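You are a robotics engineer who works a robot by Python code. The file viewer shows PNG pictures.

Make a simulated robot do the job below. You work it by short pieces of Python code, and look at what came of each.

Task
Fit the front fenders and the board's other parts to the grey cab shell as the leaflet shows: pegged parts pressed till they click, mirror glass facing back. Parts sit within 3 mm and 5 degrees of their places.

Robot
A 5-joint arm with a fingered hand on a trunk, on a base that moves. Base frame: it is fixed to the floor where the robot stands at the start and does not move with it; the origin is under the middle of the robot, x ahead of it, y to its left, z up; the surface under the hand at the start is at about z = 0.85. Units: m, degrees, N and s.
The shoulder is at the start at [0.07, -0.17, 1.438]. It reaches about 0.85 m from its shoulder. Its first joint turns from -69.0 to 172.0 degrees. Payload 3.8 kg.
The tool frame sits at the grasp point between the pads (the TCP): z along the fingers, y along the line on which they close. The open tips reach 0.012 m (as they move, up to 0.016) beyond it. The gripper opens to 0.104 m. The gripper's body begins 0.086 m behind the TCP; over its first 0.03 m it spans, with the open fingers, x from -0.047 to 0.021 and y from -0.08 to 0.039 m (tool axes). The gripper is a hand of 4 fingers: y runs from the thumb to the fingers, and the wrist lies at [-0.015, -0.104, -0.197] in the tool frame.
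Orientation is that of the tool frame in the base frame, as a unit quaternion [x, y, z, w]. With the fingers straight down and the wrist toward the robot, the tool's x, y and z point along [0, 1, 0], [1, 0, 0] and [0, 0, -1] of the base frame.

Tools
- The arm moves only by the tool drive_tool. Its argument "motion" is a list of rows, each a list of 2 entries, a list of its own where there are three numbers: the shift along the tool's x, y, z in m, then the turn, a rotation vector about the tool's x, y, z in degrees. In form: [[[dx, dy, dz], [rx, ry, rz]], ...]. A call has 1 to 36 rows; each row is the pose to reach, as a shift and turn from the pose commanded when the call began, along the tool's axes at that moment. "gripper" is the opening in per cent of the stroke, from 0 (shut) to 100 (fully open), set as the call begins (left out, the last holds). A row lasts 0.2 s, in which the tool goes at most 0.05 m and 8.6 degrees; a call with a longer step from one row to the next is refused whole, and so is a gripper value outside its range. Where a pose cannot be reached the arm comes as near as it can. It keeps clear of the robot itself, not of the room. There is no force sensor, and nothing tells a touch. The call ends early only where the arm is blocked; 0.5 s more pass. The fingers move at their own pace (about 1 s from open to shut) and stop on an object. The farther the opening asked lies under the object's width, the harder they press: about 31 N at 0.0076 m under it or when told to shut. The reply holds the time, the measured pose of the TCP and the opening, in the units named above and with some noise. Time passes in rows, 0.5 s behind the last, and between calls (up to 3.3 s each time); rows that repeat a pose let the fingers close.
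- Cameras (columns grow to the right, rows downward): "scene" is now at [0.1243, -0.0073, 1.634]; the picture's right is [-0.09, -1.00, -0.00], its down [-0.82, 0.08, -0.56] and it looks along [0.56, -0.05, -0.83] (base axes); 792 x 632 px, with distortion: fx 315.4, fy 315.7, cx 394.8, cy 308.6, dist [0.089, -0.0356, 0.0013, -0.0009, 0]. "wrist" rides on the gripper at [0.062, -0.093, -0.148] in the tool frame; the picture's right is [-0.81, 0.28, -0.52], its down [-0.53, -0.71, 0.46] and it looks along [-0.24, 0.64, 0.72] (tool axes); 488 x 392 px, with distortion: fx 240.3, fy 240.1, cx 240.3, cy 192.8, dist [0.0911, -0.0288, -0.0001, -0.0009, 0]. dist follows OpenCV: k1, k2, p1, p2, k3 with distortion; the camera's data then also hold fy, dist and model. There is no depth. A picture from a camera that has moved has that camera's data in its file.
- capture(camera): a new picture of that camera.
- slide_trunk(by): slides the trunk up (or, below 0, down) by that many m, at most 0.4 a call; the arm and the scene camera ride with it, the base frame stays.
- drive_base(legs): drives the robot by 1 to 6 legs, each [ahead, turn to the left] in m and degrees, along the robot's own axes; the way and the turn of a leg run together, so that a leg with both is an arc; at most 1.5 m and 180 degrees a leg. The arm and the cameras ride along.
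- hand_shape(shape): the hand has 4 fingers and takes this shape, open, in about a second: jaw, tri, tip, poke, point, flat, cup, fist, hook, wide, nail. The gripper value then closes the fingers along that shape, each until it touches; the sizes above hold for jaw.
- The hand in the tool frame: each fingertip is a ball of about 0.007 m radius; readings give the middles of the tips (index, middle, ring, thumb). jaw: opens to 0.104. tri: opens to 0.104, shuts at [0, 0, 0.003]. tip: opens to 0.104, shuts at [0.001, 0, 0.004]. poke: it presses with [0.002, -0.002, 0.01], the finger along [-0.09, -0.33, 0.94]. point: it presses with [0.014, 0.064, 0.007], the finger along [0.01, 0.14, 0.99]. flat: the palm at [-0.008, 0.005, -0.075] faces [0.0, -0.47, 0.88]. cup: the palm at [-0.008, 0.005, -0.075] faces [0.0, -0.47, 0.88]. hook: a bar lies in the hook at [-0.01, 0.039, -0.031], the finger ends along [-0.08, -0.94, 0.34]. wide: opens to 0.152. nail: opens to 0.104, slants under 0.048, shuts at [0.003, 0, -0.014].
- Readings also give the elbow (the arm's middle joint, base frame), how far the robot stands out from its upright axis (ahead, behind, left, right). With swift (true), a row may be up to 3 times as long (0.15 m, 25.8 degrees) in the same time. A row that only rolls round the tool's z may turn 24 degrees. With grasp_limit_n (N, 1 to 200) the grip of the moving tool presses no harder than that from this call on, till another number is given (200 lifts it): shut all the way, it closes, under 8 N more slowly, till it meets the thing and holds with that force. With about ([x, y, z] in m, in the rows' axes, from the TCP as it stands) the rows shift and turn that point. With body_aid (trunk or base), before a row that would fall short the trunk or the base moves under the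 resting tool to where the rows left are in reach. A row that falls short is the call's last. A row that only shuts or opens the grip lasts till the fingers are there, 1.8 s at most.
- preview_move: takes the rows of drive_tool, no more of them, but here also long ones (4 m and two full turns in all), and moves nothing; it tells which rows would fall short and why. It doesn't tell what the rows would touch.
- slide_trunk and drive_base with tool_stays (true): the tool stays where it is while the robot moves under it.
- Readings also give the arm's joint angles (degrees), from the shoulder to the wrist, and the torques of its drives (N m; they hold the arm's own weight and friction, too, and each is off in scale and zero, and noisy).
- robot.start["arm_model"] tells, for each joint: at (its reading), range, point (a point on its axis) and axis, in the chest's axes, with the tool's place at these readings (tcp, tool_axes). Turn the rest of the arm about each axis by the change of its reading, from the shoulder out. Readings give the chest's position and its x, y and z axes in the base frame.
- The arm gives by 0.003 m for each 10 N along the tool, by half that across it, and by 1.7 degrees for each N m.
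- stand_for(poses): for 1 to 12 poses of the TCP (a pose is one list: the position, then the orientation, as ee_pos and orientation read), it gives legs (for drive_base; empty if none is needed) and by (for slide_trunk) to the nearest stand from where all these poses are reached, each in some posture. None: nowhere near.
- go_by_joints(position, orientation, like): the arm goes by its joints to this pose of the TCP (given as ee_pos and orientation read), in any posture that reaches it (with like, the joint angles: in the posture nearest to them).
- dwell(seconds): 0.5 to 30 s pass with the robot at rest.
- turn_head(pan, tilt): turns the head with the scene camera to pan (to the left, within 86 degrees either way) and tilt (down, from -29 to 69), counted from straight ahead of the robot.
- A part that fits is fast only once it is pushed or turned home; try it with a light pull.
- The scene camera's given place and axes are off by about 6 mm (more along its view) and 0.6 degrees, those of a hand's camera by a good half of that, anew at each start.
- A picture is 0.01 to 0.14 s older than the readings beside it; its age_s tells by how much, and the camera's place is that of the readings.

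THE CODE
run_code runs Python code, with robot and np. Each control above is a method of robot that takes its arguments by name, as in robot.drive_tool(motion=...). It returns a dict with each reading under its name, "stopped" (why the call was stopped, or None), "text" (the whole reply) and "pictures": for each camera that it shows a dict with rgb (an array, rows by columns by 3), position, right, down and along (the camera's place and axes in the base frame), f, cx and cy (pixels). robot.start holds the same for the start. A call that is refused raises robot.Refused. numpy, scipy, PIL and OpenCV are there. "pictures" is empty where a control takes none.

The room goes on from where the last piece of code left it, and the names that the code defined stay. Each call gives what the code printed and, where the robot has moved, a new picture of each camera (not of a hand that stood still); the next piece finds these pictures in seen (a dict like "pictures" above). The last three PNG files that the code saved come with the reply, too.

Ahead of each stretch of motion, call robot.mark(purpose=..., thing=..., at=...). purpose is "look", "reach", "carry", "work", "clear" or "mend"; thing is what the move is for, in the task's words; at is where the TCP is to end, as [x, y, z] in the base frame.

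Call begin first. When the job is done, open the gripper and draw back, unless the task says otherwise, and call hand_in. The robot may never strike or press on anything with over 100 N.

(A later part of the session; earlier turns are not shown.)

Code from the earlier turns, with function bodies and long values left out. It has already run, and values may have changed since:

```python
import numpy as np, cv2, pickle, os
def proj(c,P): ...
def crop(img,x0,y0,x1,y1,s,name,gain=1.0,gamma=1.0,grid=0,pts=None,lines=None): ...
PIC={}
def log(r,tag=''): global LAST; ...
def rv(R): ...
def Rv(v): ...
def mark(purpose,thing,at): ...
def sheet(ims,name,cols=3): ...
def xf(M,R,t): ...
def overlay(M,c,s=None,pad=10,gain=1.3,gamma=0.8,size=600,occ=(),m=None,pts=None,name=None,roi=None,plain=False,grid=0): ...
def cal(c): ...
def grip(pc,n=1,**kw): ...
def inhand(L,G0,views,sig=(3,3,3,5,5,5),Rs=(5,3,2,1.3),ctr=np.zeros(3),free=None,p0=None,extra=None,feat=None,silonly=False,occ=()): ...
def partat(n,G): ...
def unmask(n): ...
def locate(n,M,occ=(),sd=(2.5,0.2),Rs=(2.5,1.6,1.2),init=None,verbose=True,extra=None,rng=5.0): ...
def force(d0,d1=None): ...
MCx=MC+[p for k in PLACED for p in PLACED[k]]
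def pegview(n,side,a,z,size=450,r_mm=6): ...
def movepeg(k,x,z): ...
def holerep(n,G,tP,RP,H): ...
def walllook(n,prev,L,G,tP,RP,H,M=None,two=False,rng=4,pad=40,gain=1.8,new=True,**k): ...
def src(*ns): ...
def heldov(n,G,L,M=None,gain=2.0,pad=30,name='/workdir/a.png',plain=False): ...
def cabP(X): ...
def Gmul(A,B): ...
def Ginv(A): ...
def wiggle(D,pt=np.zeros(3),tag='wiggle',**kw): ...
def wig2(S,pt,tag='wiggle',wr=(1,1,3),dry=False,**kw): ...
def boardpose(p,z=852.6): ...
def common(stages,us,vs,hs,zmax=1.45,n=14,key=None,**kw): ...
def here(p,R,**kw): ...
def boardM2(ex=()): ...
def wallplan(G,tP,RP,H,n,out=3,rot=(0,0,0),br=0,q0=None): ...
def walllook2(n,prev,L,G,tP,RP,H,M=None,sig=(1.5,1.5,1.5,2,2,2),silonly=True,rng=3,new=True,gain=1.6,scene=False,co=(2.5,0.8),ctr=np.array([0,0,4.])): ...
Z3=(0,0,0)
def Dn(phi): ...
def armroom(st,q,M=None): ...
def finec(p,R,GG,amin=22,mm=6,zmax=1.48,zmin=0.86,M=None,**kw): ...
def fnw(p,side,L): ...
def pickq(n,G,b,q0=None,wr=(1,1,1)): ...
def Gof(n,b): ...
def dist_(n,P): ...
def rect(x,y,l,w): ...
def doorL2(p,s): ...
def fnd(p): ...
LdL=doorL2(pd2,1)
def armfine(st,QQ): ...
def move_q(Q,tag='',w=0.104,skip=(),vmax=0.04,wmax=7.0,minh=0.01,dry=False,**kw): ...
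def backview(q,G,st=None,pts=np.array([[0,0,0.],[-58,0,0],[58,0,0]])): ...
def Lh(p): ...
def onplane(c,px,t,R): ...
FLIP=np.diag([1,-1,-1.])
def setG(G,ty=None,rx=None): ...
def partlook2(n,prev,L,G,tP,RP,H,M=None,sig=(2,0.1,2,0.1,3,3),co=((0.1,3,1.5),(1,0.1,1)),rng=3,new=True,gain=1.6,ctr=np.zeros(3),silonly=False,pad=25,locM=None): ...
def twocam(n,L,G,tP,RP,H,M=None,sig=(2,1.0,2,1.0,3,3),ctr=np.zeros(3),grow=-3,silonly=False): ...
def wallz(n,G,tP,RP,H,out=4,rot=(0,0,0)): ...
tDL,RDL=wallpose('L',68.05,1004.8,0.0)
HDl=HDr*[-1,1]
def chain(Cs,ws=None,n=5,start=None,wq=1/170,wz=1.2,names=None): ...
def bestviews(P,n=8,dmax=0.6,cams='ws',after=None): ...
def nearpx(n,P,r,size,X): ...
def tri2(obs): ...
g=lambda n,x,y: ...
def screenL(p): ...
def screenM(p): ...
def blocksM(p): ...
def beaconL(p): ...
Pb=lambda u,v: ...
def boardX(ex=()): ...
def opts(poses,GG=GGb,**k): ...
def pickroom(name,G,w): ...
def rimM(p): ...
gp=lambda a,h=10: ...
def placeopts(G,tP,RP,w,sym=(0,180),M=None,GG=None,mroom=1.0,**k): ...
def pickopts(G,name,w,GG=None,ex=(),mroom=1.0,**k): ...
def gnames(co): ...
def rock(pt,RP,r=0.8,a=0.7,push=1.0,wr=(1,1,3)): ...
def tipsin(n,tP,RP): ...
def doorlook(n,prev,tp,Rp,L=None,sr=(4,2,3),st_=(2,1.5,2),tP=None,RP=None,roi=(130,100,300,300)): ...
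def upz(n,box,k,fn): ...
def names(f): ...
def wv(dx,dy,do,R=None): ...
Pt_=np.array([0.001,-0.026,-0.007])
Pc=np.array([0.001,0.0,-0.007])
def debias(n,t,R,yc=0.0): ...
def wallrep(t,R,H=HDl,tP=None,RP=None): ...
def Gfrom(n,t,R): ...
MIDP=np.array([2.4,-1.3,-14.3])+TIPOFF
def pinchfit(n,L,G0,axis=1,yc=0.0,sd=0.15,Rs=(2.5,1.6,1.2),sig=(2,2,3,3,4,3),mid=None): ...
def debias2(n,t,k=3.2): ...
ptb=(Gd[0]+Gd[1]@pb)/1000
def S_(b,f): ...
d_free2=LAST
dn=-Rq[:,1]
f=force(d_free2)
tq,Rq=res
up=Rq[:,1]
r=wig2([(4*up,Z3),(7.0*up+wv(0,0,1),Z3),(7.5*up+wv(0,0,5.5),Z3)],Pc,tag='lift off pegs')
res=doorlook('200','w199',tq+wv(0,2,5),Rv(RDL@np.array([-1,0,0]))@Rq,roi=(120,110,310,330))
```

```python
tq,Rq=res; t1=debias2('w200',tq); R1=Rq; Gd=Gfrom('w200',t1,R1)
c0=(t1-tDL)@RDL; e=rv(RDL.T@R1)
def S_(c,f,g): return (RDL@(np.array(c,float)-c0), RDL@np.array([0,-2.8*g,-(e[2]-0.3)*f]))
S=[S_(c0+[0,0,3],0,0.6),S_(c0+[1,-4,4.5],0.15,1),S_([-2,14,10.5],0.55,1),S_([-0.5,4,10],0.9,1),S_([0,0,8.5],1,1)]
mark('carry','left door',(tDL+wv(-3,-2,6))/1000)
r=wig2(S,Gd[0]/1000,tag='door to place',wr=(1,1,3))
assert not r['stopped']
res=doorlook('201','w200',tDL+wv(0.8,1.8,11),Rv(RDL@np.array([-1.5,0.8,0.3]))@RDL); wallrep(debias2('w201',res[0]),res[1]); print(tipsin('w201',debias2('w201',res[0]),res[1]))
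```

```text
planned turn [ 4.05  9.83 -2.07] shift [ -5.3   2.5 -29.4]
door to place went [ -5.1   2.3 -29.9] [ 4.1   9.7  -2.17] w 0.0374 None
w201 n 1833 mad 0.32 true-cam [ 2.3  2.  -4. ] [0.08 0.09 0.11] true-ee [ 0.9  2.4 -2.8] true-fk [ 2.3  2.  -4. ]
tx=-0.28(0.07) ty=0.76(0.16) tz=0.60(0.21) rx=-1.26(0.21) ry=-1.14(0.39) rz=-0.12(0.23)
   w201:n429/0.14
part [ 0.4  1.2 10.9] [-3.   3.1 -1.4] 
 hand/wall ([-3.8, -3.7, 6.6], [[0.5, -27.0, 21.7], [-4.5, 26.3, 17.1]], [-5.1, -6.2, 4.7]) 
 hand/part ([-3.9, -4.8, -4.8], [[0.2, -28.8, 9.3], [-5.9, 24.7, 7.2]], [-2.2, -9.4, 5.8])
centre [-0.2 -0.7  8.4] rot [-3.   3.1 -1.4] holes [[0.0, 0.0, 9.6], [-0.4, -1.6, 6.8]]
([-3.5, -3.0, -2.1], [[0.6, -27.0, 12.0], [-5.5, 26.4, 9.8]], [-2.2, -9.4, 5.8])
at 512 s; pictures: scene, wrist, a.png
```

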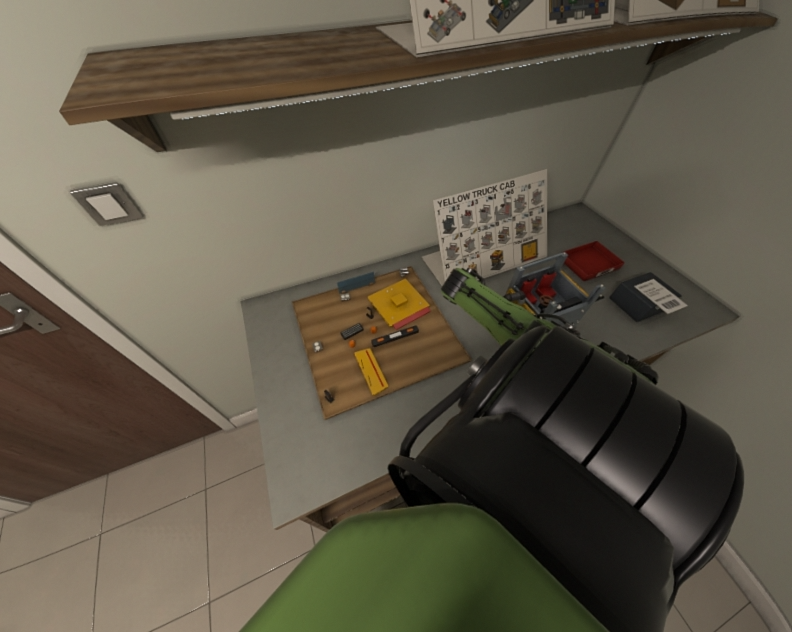

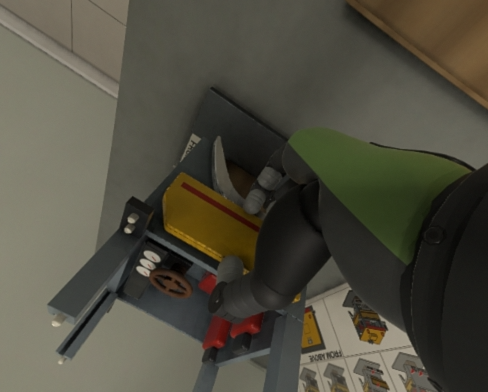

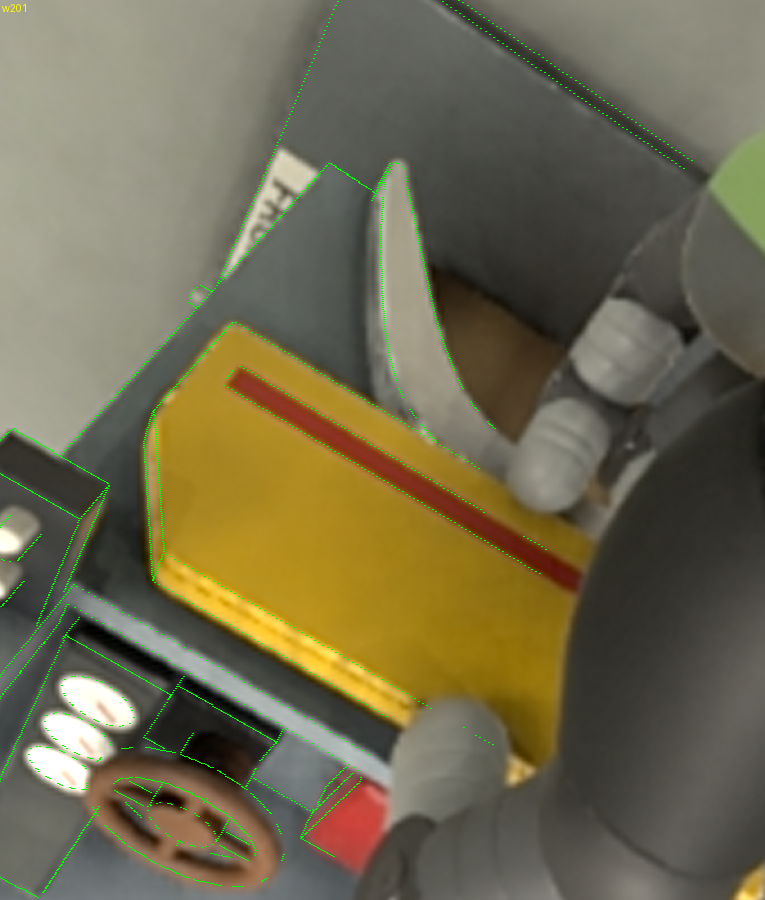

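```python
tq,Rq=res; t1=debias2('w201',tq); R1=Rq
def dots(n,M,roi,size=600,gain=1.8,pts=None):
    c=cal(n); x0,y0,x1,y1=roi; s=size/max(x1-x0,y1-y0); L=[]
    for p in M:
        for a,b in zip(p['A'],p['B']): L.append(proj(c,np.linspace(a,b,6)/1000))
    return crop(c,x0,y0,x1,y1,s,None,gain,0.8,lines=L,grid=10,pts=None if pts is None else proj(c,np.atleast_2d(pts)/1000))
M1=xf(LdL[:1],R1,t1)
a=dots('w201',M1,(275,270,325,320)); b=crop(PIC['w201'],275,270,325,320,12,None,1.8,0.8,grid=10)
print(PIC['s201'].get('own'))
c=dots('s201',M1,(495,285,545,335)); 
sheet([a,b,c],'/workdir/a.png',3)
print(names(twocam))
```

```text
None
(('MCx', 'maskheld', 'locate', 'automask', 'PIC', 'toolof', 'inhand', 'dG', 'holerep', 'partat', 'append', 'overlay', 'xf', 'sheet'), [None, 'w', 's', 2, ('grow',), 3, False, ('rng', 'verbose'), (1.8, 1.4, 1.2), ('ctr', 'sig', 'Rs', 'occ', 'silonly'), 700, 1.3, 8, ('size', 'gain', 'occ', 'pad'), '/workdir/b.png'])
at 512 s; pictures: a.png
```

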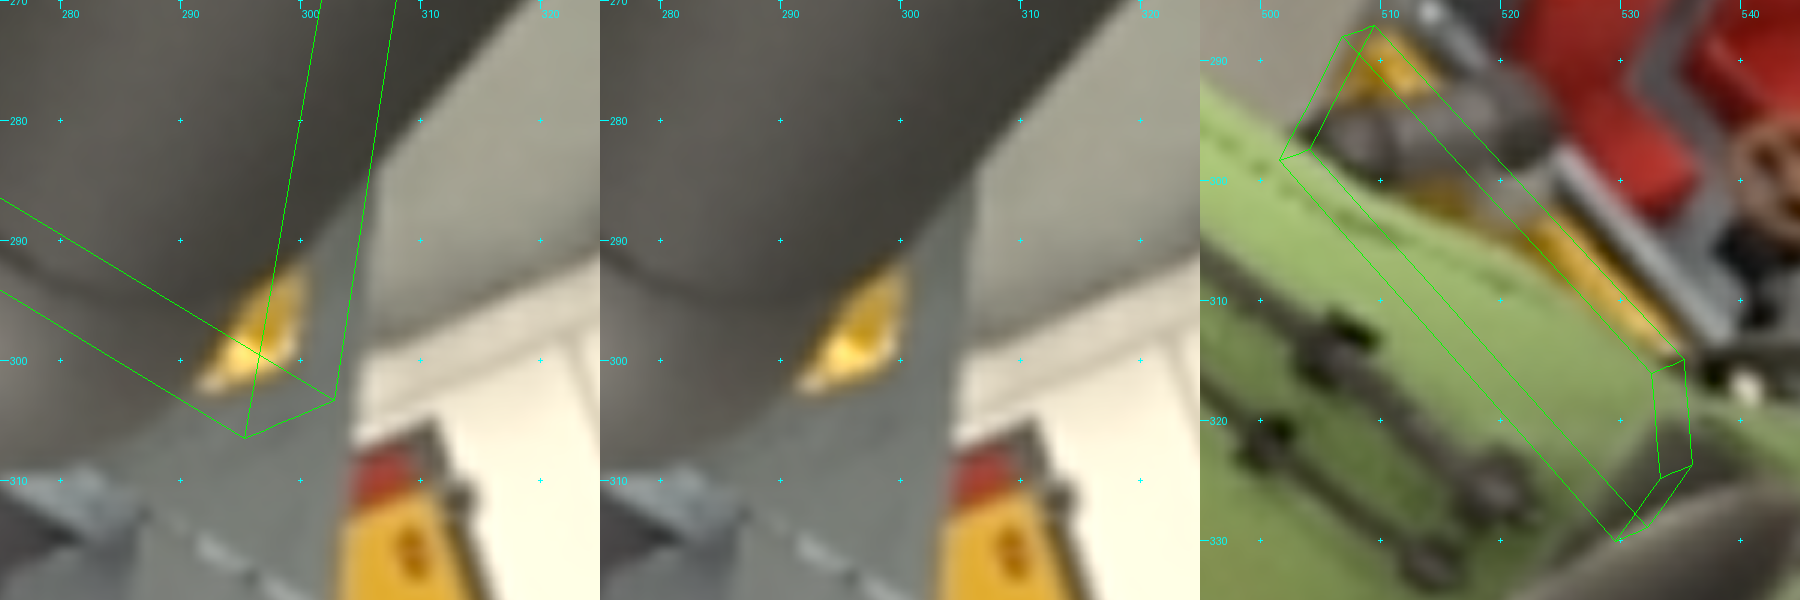

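```python
def linedist(c,A,B,uv):
    a,b=proj(c,np.array([A,B])/1000); d=(b-a)/np.linalg.norm(b-a); return (uv-a)@np.array([-d[1],d[0]])
def yedge(n,p,d,L=2.5):
    """sub-pixel place where the yellowness falls to half, along d from p"""
    from scipy.ndimage import map_coordinates as mc
    im=PIC[n]['rgb'].astype(float); Y=im[...,0]-im[...,2]; s=np.linspace(-L,L,51); d=np.array(d,float)/np.linalg.norm(d); P=np.array(p)+s[:,None]*d
    v=mc(Y,[P[:,1],P[:,0]],order=3); k=np.argmax(v); h=(v[k]+v[-1])/2; i=k+np.argmax(v[k:]<h); return P[i-1]+(P[i]-P[i-1])*(v[i-1]-h)/(v[i-1]-v[i])
def doorfit(n,G0,ptsR,ptsT,sdp=0.7,grow=0.0):
    c=cal(n); hx,hy,T=58.02,21.70,8.673
    def ex(G):
        t,R=partat(n,G); W=lambda p:R@np.array(p)+t
        r=[linedist(c,W([-hx,hy,T]),W([-hx,hy-12,T]),np.array(u))/0.08 for u in ptsR]+[linedist(c,W([-hx,hy,T]),W([-hx,hy,0]),np.array(u))/0.1 for u in ptsT]
        r.append((G[1].T@(MIDP-G[0]))[1]/sdp); doorfit.r=np.array(r); return np.array(r)
    G=inhand(LdL,G0,[n],sig=(2,2,3,3,4,3),Rs=(2.5,1.6,1.2),ctr=G0[0],extra=ex); ex(G); print('extra',doorfit.r.round(1)); return G
pR=[yedge('w201',(300.3,y),(1,0.1)) for y in (294,296,297.5)]; pT=[yedge('w201',(x,302.3-(x-294)*0.35),(0.35,1)) for x in (294.5,296.5)]
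print(np.round(pR,2),np.round(pT,2))
unmask('w201')
for sdp in (10,0.3):
    Gd=doorfit('w201',Gfrom('w201',t1,R1),pR,pT,sdp); t2,R2=partat('w201',Gd); wallrep(t2,R2); print(tipsin('w201',t2,R2))
locate('s201',MCx,rng=3)
M1=xf(LdL[:1],R2,t2)
sheet([dots('w201',M1,(275,270,325,320)),overlay(xf(LdL,R2,t2),'w201',size=600,gain=1.8,roi=(150,150,280,280)),dots('s201',M1,(495,280,545,330))],'/workdir/a.png',3)
```

```text
[[300.41 294.01]
 [299.84 295.95]
 [299.53 297.42]] [[294.51 302.15]
 [296.44 301.24]]
tx=0.75(0.07) ty=1.38(0.10) tz=1.63(0.11) rx=-1.94(0.21) ry=2.64(0.37) rz=-2.30(0.17)
   w201:n413/0.25
extra [ 2.7 -0.8 -1.9 -0.9  1.7  0. ]
centre [ 0.9 -2.2  7. ] rot [-5.   0.4  0.8] holes [[0.8, -2.6, 6.7], [1.0, -1.6, 7.2]]
([-4.7, -1.4, -0.5], [[-0.8, -26.1, 12.5], [-5.0, 27.6, 12.5]], [-0.2, -6.7, 3.6])
tx=0.76(0.07) ty=1.40(0.10) tz=1.64(0.10) rx=-1.94(0.21) ry=2.57(0.37) rz=-2.26(0.17)
   w201:n416/0.25
extra [ 2.6 -0.8 -1.9 -0.9  1.7  0. ]
centre [ 0.9 -2.2  7. ] rot [-5.   0.4  0.8] holes [[0.8, -2.6, 6.7], [1.0, -1.7, 7.2]]
([-4.7, -1.4, -0.5], [[-0.8, -26.1, 12.5], [-5.1, 27.6, 12.5]], [-0.2, -6.8, 3.6])
s201 n 608 mad 0.23 true-cam [0.3 1.1 0.3] [-0.02 -0.01 -0.07] true-ee [-269.3  489.7  516.4] true-fk [-267.9  489.4  515.3]
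at 512 s; pictures: a.png
```

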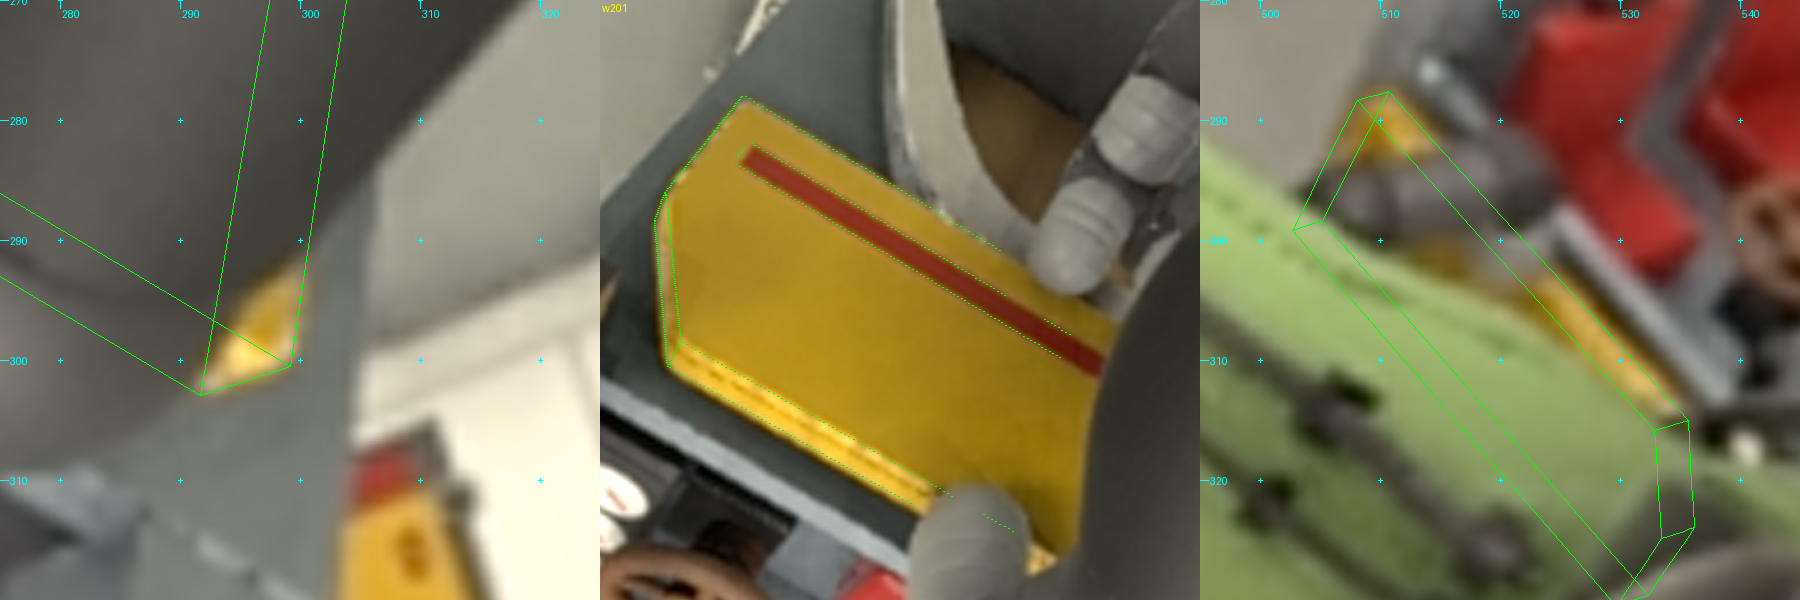

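```python
def autoedge(n,G):
    c=cal(n); t,R=partat(n,G); hx,hy,T=58.02,21.70,8.673
    im=PIC[n]['rgb'].astype(float); Y=im[285:315,285:315,0]-im[285:315,285:315,2]; Y=np.where(Y>70,Y,0)
    from scipy import ndimage as ni
    lab,k=ni.label(Y>0); best=None
    for i in range(1,k+1):
        yy,xx=np.nonzero(lab==i); d=np.hypot(xx.mean()+285-297,yy.mean()+285-298)
        if len(xx)>4 and (best is None or d<best[0]): best=(d,xx+285,yy+285)
    _,xx,yy=best; x1=xx.max(); y1=yy.max(); print(n,'blob',xx.min(),x1,yy.min(),y1,len(xx))
    pR=[yedge(n,(x1+0.3-0.15*(y-y1+6),y),(1,0.1)) for y in (y1-6.0,y1-4.5,y1-3.5)]
    pT=[yedge(n,(x,y1+0.8-(x-x1+6)*0.35),(0.35,1)) for x in (x1-5.0,x1-3.5)]
    return pR,pT
EST={'w194':((-2.8,-4.6,6.5),(1.2,-0.3,-3.9)),'w197':((-4.6,29.3,4.2),(-2.1,1.8,-9.2)),'w198':((-4.1,27.9,3.6),(-2.7,2.9,-11.5)),'w199':((-4.4,28.7,6.3),(2.4,1.8,-11.6)),'w200':((-4.4,31,8.6),(1.1,3.6,-10)),'w201':((0.4,1.2,10.9),(-3,3.1,-1.4))}
ims=[]; FIT={}
for n,(c_,r_) in EST.items():
    if n=='w194': continue
    t=debias2(n,tDL+RDL@np.array(c_)); R=RDL@Rv(r_); G=Gfrom(n,t,R); unmask(n)
    try:
        pR_,pT_=autoedge(n,G); G=doorfit(n,G,pR_,pT_,10); t,R=partat(n,G); wallrep(t,R); FIT[n]=G
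        pg=np.c_[HDl,[3,3]]@RDL.T+tDL; print('   pegs below bottom edge',(-(((pg-t)@R)[:,1]+21.7+2.15)).round(2),' G',G[0].round(1),rv(G[1]@FLIP.T if False else FLIP.T@G[1]).round(1))
        im=dots(n,xf(LdL[:1],R,t),(280,280,315,315),350); ims.append(im)
    except Exception as e: print(n,e)
sheet(ims,'/workdir/a.png',5)
```

```text
w197 blob 296 298 296 299 8
tx=1.08(0.07) ty=0.55(0.13) tz=0.61(0.14) rx=-1.50(0.23) ry=2.73(0.32) rz=-1.85(0.16)
   w197:n417/0.25
extra [ 1.2 -0.5 -1.7 -1.7  1.2  0.1]
centre [-4.5 27.   1.1] rot [-3.7 -0.9 -7.5] holes [[-3.5, 30.8, 0.1], [-5.6, 22.4, 2.2]]
   pegs below bottom edge [0.41 3.53]  G [ 4.8 -0.  -3.1] [-2.8  2.7 -2.9]
w198 blob 294 297 296 301 15
tx=0.81(0.07) ty=0.73(0.14) tz=0.66(0.13) rx=-1.65(0.24) ry=2.32(0.43) rz=-1.88(0.21)
   w198:n419/0.26
extra [ 1.1 -0.3 -1.4 -1.3  1.3  0. ]
centre [-4.3 25.5  0.4] rot [-4.5  0.6 -9.8] holes [[-2.9, 30.4, 0.1], [-5.8, 19.4, 0.8]]
   pegs below bottom edge [-0.19  0.29]  G [ 5.3 -0.4 -2.5] [-3.3  4.2 -4.3]
w199 cannot unpack non-iterable NoneType object
w200 blob 294 298 296 301 21
tx=0.90(0.06) ty=1.07(0.11) tz=1.29(0.11) rx=-2.11(0.20) ry=1.72(0.33) rz=-1.37(0.15)
   w200:n417/0.26
extra [ 1.5 -0.3 -1.9 -1.1  1.   0. ]
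centre [-4.5 28.2  4.8] rot [-1.1  1.9 -8.8] holes [[-3.2, 32.7, 5.6], [-5.9, 22.7, 3.8]]
   pegs below bottom edge [1.94 3.61]  G [ 4.8 -1.1  0.1] [ 0.1  5.7 -3.5]
w201 blob 294 298 296 300 17
tx=0.82(0.07) ty=1.58(0.11) tz=1.94(0.11) rx=-2.11(0.22) ry=2.68(0.38) rz=-2.29(0.17)
   w201:n413/0.26
extra [ 1.6 -0.4 -1.4 -0.9  1.5  0. ]
centre [ 1.  -2.4  6.7] rot [-5.2  0.4  0.8] holes [[0.9, -2.8, 6.4], [1.0, -1.9, 7.0]]
   pegs below bottom edge [-32.89 -20.18]  G [ 4.8 -1.   0.3] [ 0.   6.7 -3.6]
at 512 s; pictures: a.png
```

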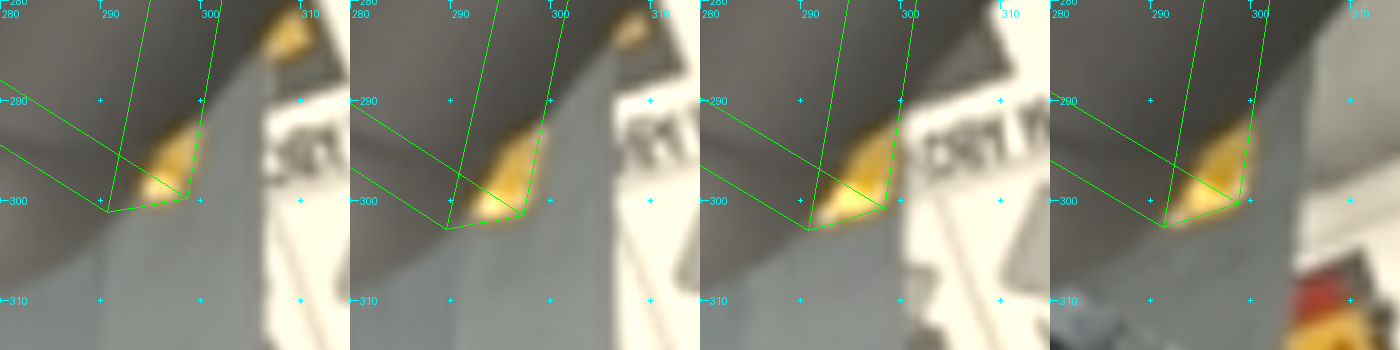

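```python
Gd=FIT['w201']; d_free=LAST
mark('work','left door',(tDL+wv(-4,-1,1))/1000)
cor=wv(-0.95,2.3,0); rz=RDL@np.array([0,0,-0.78])
r=wig2([(cor,rz),(cor+wv(0,0,-2),rz),(cor+wv(0,0,-3.7),rz),(cor+wv(0,0,-5.2),rz)],Gd[0]/1000,tag='insert',wr=(1,1,3))
assert not r['stopped']
print(force(d_free))
def doorlook2(k,prev,G):
    t,R=partat(prev,G); res=doorlook(k,prev,t+wv(0,2,-1),R); n='w'+k; unmask(n)
    G=Gfrom(n,debias2(n,res[0],4.5),res[1])
    try:
        pR_,pT_=autoedge(n,G); G=doorfit(n,G,pR_,pT_,10)
    except Exception as e: print('no corner',e)
    t,R=partat(n,G); wallrep(t,R); print(tipsin(n,tDL,RDL)); return G
Gd2=doorlook2('202','w201',Gd)
```

```text
planned turn [-0.48 -0.71 -0.05] shift [ 0.9 -5.2  2.3]
insert went [ 0.1 -3.7  2.3] [-0.44 -0.32 -0.07] w 0.0374 None
[ 0.3 -1.5  0.2]
w202 n 1830 mad 0.32 true-cam [ 2.7  2.1 -3.7] [0.01 0.03 0.14] true-ee [ 1.4  1.8 -2.8] true-fk [ 2.7  2.1 -3.7]
tx=-0.31(0.07) ty=-1.29(0.27) tz=-1.75(0.38) rx=0.60(0.27) ry=-0.45(0.40) rz=0.30(0.27)
   w202:n418/0.15
part [0.2 2.2 5.6] [-2.9  1.5 -0.7] 
 hand/wall ([-4.3, -1.1, 2.9], [[-0.2, -24.6, 17.8], [-4.8, 28.9, 13.6]], [-4.7, -6.2, 4.3]) 
 hand/part ([-4.3, -3.3, -3.0], [[-0.3, -27.4, 10.8], [-5.5, 26.1, 9.2]], [-1.8, -7.9, 4.8])
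w202 blob 295 298 296 300 16
tx=1.31(0.06) ty=-0.35(0.11) tz=-0.93(0.11) rx=-1.35(0.21) ry=1.13(0.37) rz=-1.05(0.17)
   w202:n417/0.26
extra [ 1.9 -0.4 -1.8 -0.9  1.3  0. ]
centre [0.5 0.1 3.1] rot [-4.3  0.4  0.2] holes [[0.5, -0.0, 2.8], [0.5, 0.3, 3.3]]
([-4.3, -1.1, 2.9], [[-0.2, -24.6, 17.8], [-4.8, 28.9, 13.6]], [-4.7, -6.2, 4.3])
at 513 s; pictures: scene, wrist, a.png
```

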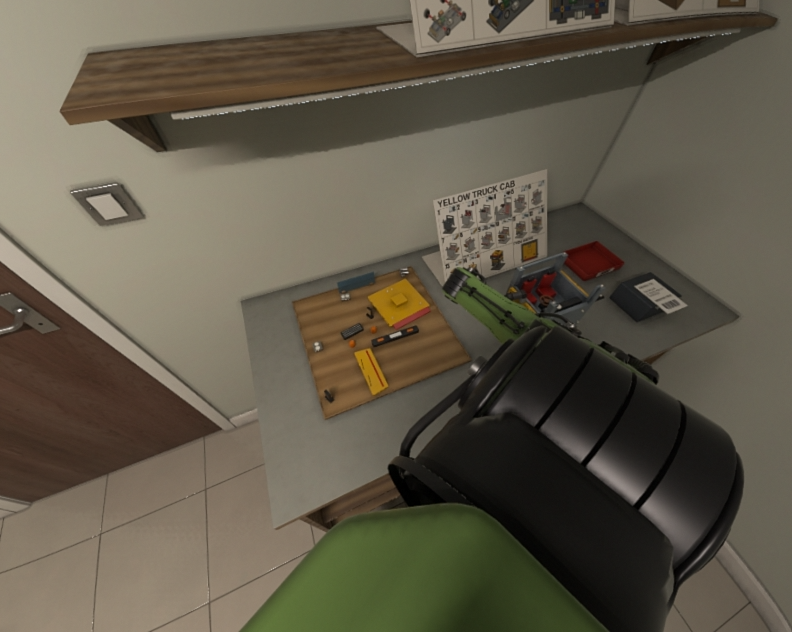

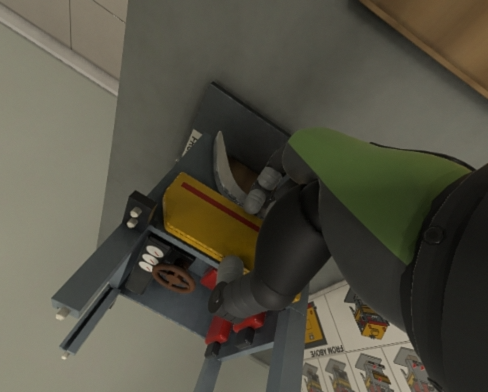

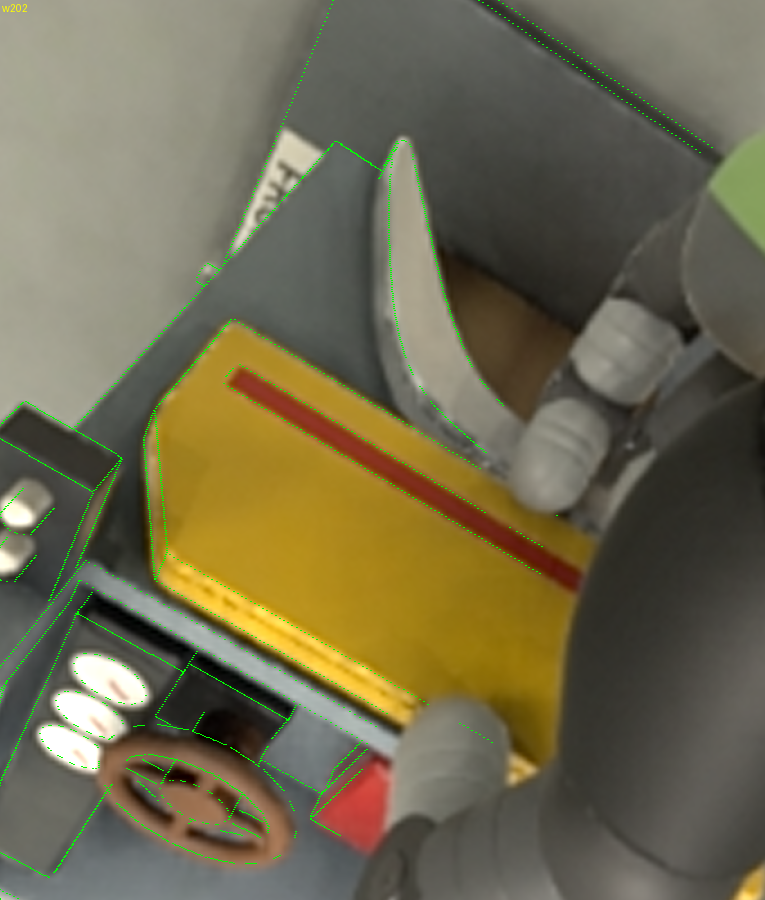

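```python
r=wig2([(wv(-0.3,0,-2),Z3),(wv(-0.3,0,-3.5),Z3),(wv(-0.3,0,-5),Z3)],Gd[0]/1000,tag='press',wr=(1,1,3))
assert not r['stopped']
print(force(d_free),LAST['fingertips'])
Gd2=doorlook2('203','w202',Gd2)
```

```text
planned turn [-0.14  0.02 -0.02] shift [ 0.2 -5.  -0. ]
press went [ 1.7 -1.2 -0.6] [-0.01 -0.01  0.07] w 0.0378 None
[ 1.1 -5.9  0.7] [[0.0009, 0.0246, -0.0129], [-0.0092, -0.0025, -0.0594], [-0.025, -0.0051, -0.0665], [0.0022, -0.0283, -0.0145]]
w203 n 1799 mad 0.28 true-cam [ 1.5  1.6 -2.6] [-0.02  0.06  0.08] true-ee [ 1.3  3.6 -4.1] true-fk [ 1.5  1.6 -2.6]
tx=-0.22(0.06) ty=-1.10(0.28) tz=-1.50(0.40) rx=0.26(0.26) ry=-0.45(0.33) rz=0.38(0.22)
   w203:n418/0.15
part [-0.7  1.8  4.4] [-1.2  2.  -0.1] 
 hand/wall ([-4.8, -0.6, 1.2], [[-1.8, -24.0, 15.9], [-4.4, 28.8, 13.1]], [-4.6, -6.1, 4.3]) 
 hand/part ([-4.0, -2.4, -3.4], [[-1.5, -26.1, 10.9], [-4.1, 26.8, 9.2]], [-3.5, -8.1, 4.3])
w203 blob 295 300 294 298 21
tx=1.38(0.06) ty=-0.24(0.10) tz=-0.76(0.11) rx=-1.47(0.19) ry=0.86(0.32) rz=-0.92(0.15)
   w203:n414/0.26
extra [ 3.  -0.4 -2.8 -1.1  1.5  0.2]
centre [-0.2 -0.4  1.8] rot [-2.7  1.1  0.7] holes [[-0.3, -0.8, 2.0], [-0.2, -0.0, 1.3]]
([-4.8, -0.6, 1.2], [[-1.8, -24.0, 15.9], [-4.4, 28.8, 13.1]], [-4.6, -6.1, 4.3])
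at 514 s; pictures: scene, wrist, a.png
```

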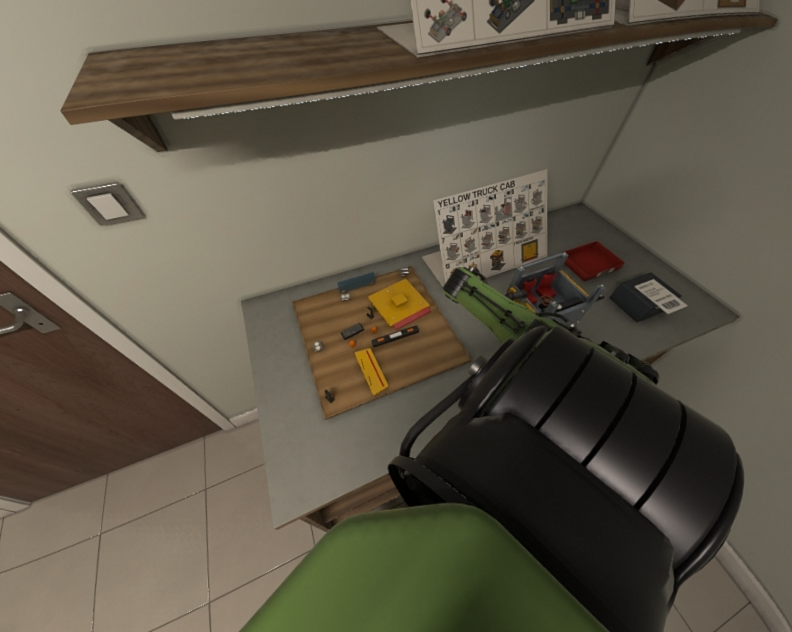

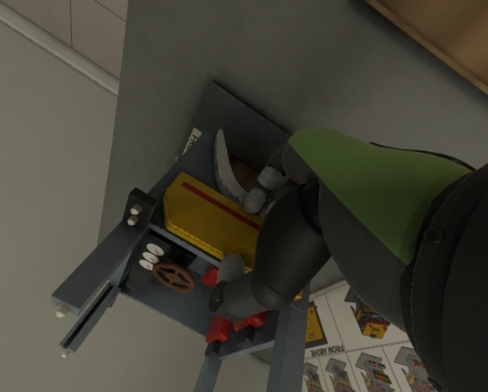

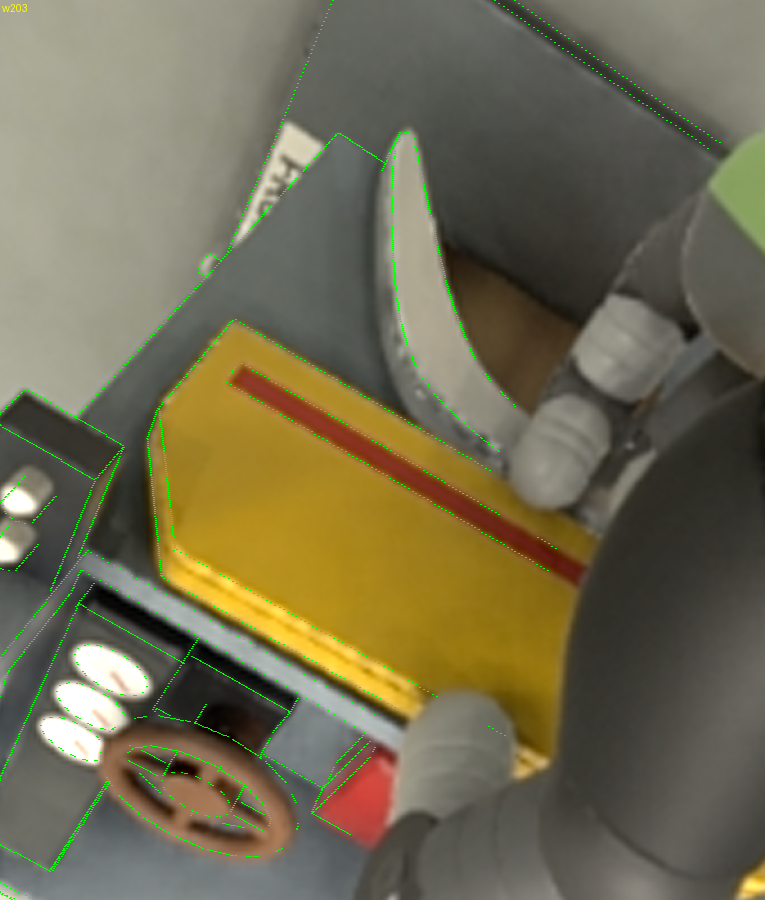

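```python
r=wig2([(wv(0,0,3.8),Z3)],Pc,tag='unload'); print(force(d_free))
r=grip(42.5,1,grasp_limit_n=200)
rr=RDL@np.array([0,3.0,-4.3])
r=wig2([(wv(0,0,2.5),Z3),(wv(14,0,3.0),rr/2),(wv(26,0,2.6),rr),(wv(32,0,1.5),rr)],Pc,tag='slide forward',wr=(1,1,3))
assert not r['stopped']
print(force(d_free))
res=doorlook('204','w203',tDL+wv(0,2,4.4),Rv(RDL@np.array([-1,1,0]))@RDL,roi=(130,100,330,330))
```

```text
planned turn [ 0.13 -0.02  0.01] shift [0.  3.8 0. ]
unload went [ 0.9 -1.4  1.1] [ 0.05 -0.02  0.04] w 0.0378 None
[ 0.7 -0.8  0.3]
grip None 0.0457 [[0.0002, 0.0299, -0.0123], [-0.0088, -0.0033, -0.0526], [-0.0248, -0.0072, -0.061], [0.0012, -0.0303, -0.0143]]
planned turn [-3.16 -4.03  3.19] shift [-32.    1.9  -0. ]
slide forward went [-30.7   0.8   0.8] [-3.24 -4.47  3.38] w 0.0441 None
[-0.1 -1.6 -1.4]
w204 n 1632 mad 0.29 true-cam [ 0.6  2.8 -4. ] [0.06 0.09 0.09] true-ee [ 1.   2.1 -3. ] true-fk [ 0.6  2.8 -4. ]
tx=-0.90(0.12) ty=0.88(0.18) tz=1.28(0.23) rx=-0.85(0.29) ry=-0.81(0.20) rz=0.42(0.13)
   w204:n355/0.31
part [-0.4 -0.3  1.4] [ 0.3 -1.   0.6] 
 hand/wall ([25.4, -0.5, 2.5], [[27.2, -28.7, 16.4], [27.5, 29.2, 16.1]], [-1.8, -2.7, -0.2]) 
 hand/part ([25.7, -0.5, 0.6], [[27.5, -28.7, 14.7], [28.4, 29.2, 14.1]], [-2.2, -1.7, -0.8])
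at 517 s; pictures: scene, wrist, a.png
```

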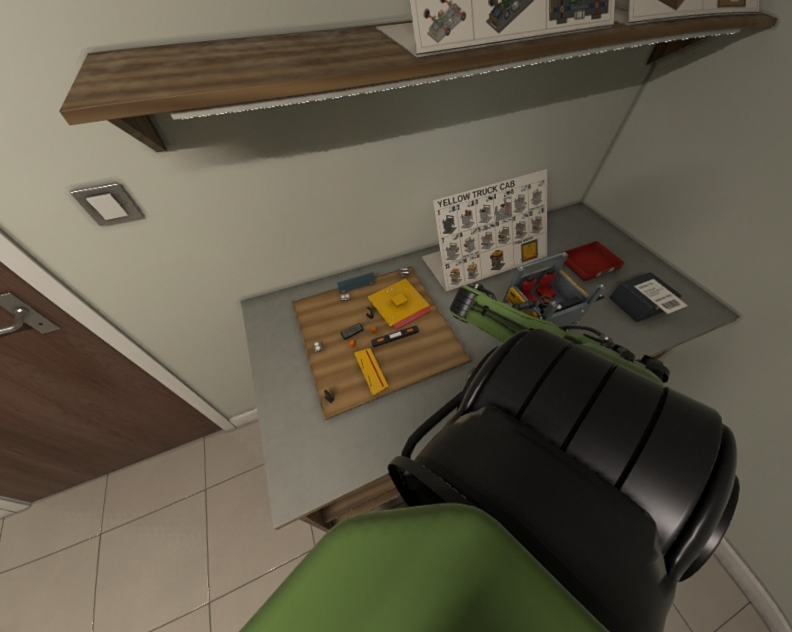

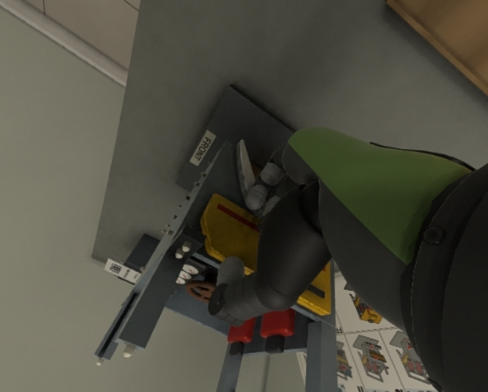

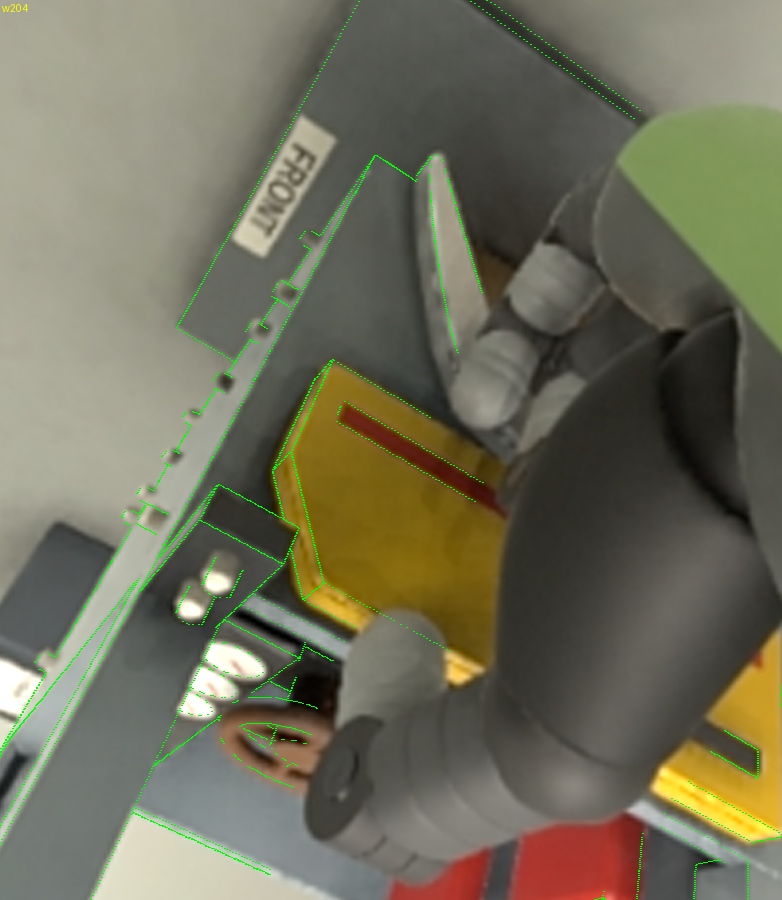

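```python
r=wig2([(wv(3,0,-2.8),Z3)],Pc,tag='in'); d_free=LAST
r=grip(0,1,grasp_limit_n=12); print(force(d_free))
r=wig2([(wv(0,0,-3),Z3),(wv(0,0,-6),Z3),(wv(0,0,-8.5),Z3)],Pc,tag='press home')
assert not r['stopped']
print(force(d_free),LAST['fingertips'])
res=doorlook('205','w204',tDL+wv(0,0,0.5),RDL,roi=(130,100,350,330))
```

```text
planned turn [-0.33  0.02  0.01] shift [-3.  -2.8 -0. ]
in went [-4.4 -2.6 -0.7] [-0.29  0.3  -0.04] w 0.0441 None
grip None 0.0398 [[0.0029, 0.0261, -0.014], [-0.0093, -0.0037, -0.0518], [-0.0252, -0.0068, -0.0595], [0.0003, -0.028, -0.0149]]
[-0.8  1.   0.1]
planned turn [-0.43  0.02  0.01] shift [-0.1 -8.5 -0. ]
press home went [ 0.9 -0.7 -1.3] [-0.17  0.08  0.19] w 0.0404 None
[-0.3 -7.4  0.1] [[0.0029, 0.0261, -0.014], [-0.0091, -0.0035, -0.054], [-0.0259, -0.0058, -0.0621], [0.0024, -0.0278, -0.015]]
w205 n 1561 mad 0.29 true-cam [ 0.3  0.2 -1.7] [0.01 0.08 0.09] true-ee [ 2.2  3.3 -3.2] true-fk [ 0.3  0.2 -1.7]
tx=-0.60(0.14) ty=0.30(0.20) tz=0.40(0.26) rx=-0.93(0.28) ry=-0.16(0.22) rz=0.03(0.17)
   w205:n340/0.27
part [-0.2 -0.2 -0.5] [ 0.3 -0.5  0.7] 
 hand/wall ([28.6, 0.1, -2.2], [[32.6, -25.8, 12.1], [32.1, 28.1, 11.9]], [-1.3, -2.5, -0.0]) 
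 hand/part ([28.8, -0.0, -1.9], [[32.5, -25.9, 12.4], [32.7, 28.0, 11.9]], [-1.6, -2.0, -0.7])
at 519 s; pictures: scene, wrist, a.png
```

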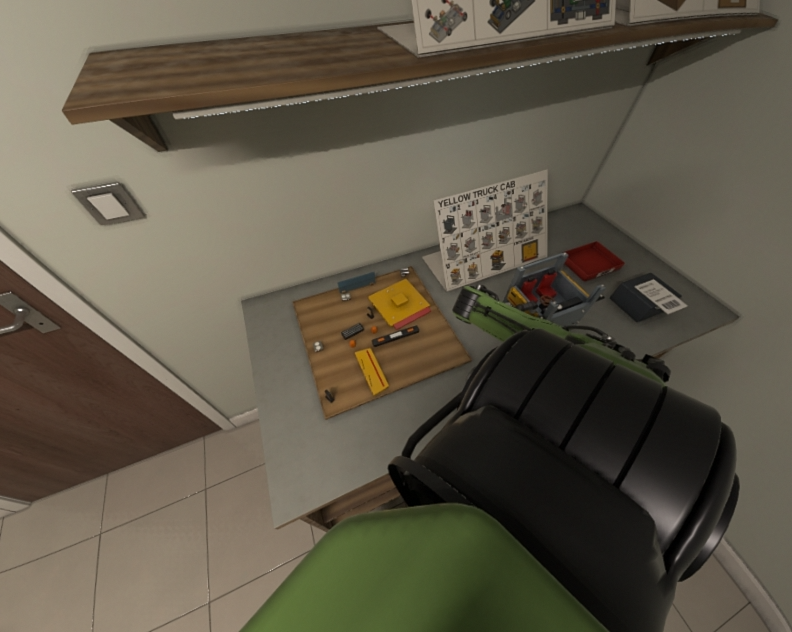

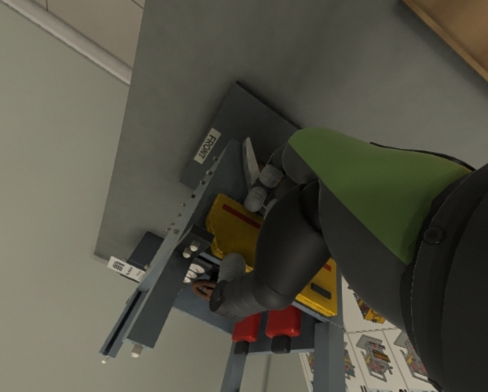

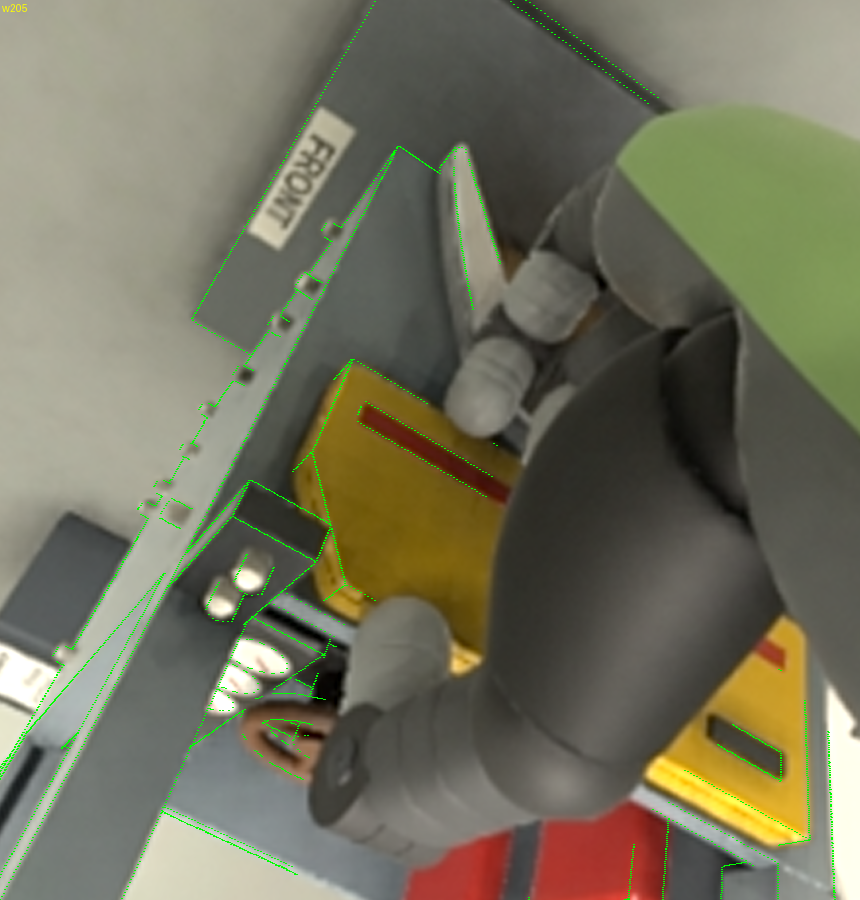

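```python
r=wig2([(wv(0,0,-3.5),Z3)],Pc,tag='press home'); print(force(d_free))
assert not r['stopped']
r=wig2([(wv(0,0,5),Z3),(wv(0,0,9.5),Z3)],Pc,tag='ease'); print(force(d_free))
r=grip(0,1,grasp_limit_n=1.5)
r=wig2([(wv(0,0,2.5),Z3),(wv(0,0,5),Z3),(wv(0,0,6.5),Z3)],Pc,tag='light pull'); print(force(d_free),LAST['fingertips'])
res=doorlook('206','w205',tDL+wv(0,0,0.5),RDL,roi=(130,100,350,330))
```

```text
planned turn [-0.17  0.01  0.  ] shift [-0.  -3.5 -0. ]
press home went [-1.2 -2.4 -0. ] [-0.17  0.16 -0.08] w 0.0405 None
[-0.8 -7.9 -0.9]
planned turn [ 0.48 -0.03 -0.02] shift [0.1 9.5 0. ]
ease went [-1.1 -0.2  0.6] [ 0.21  0.34 -0.45] w 0.039 None
[ 1.4  3.1 -0.8]
grip None 0.0372 [[0.0017, 0.0265, -0.0133], [-0.0096, -0.0019, -0.0585], [-0.0252, -0.0039, -0.0649], [0.0028, -0.0282, -0.0147]]
planned turn [ 0.33 -0.02 -0.01] shift [0.1 6.5 0. ]
light pull went [0.2 5.8 0.5] [ 0.21 -0.12  0.07] w 0.0362 None
[-0.3  1.3  1.2] [[0.002, 0.0237, -0.0141], [-0.0089, -0.0035, -0.0512], [-0.0257, -0.0063, -0.0589], [0.0017, -0.0273, -0.015]]
w206 n 1625 mad 0.29 true-cam [ 1.7  3.  -2.9] [ 0.03  0.05 -0.28] true-ee [ 2.4  2.8 -2.6] true-fk [ 1.7  3.  -2.9]
tx=-0.50(0.13) ty=0.51(0.18) tz=0.92(0.26) rx=-0.85(0.27) ry=-0.35(0.21) rz=0.05(0.16)
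   w206:n360/0.29
part [-0.6 -0.7 -1. ] [-0.7 -0.5  0.8] 
 hand/wall ([28.3, -0.0, 5.6], [[31.3, -23.4, 20.1], [30.8, 27.6, 19.5]], [-1.6, -3.2, 0.2]) 
 hand/part ([28.9, 0.2, 6.4], [[31.8, -23.4, 20.5], [31.9, 27.6, 20.5]], [-1.0, -2.7, -0.6])
at 524 s; pictures: scene, wrist, a.png
```

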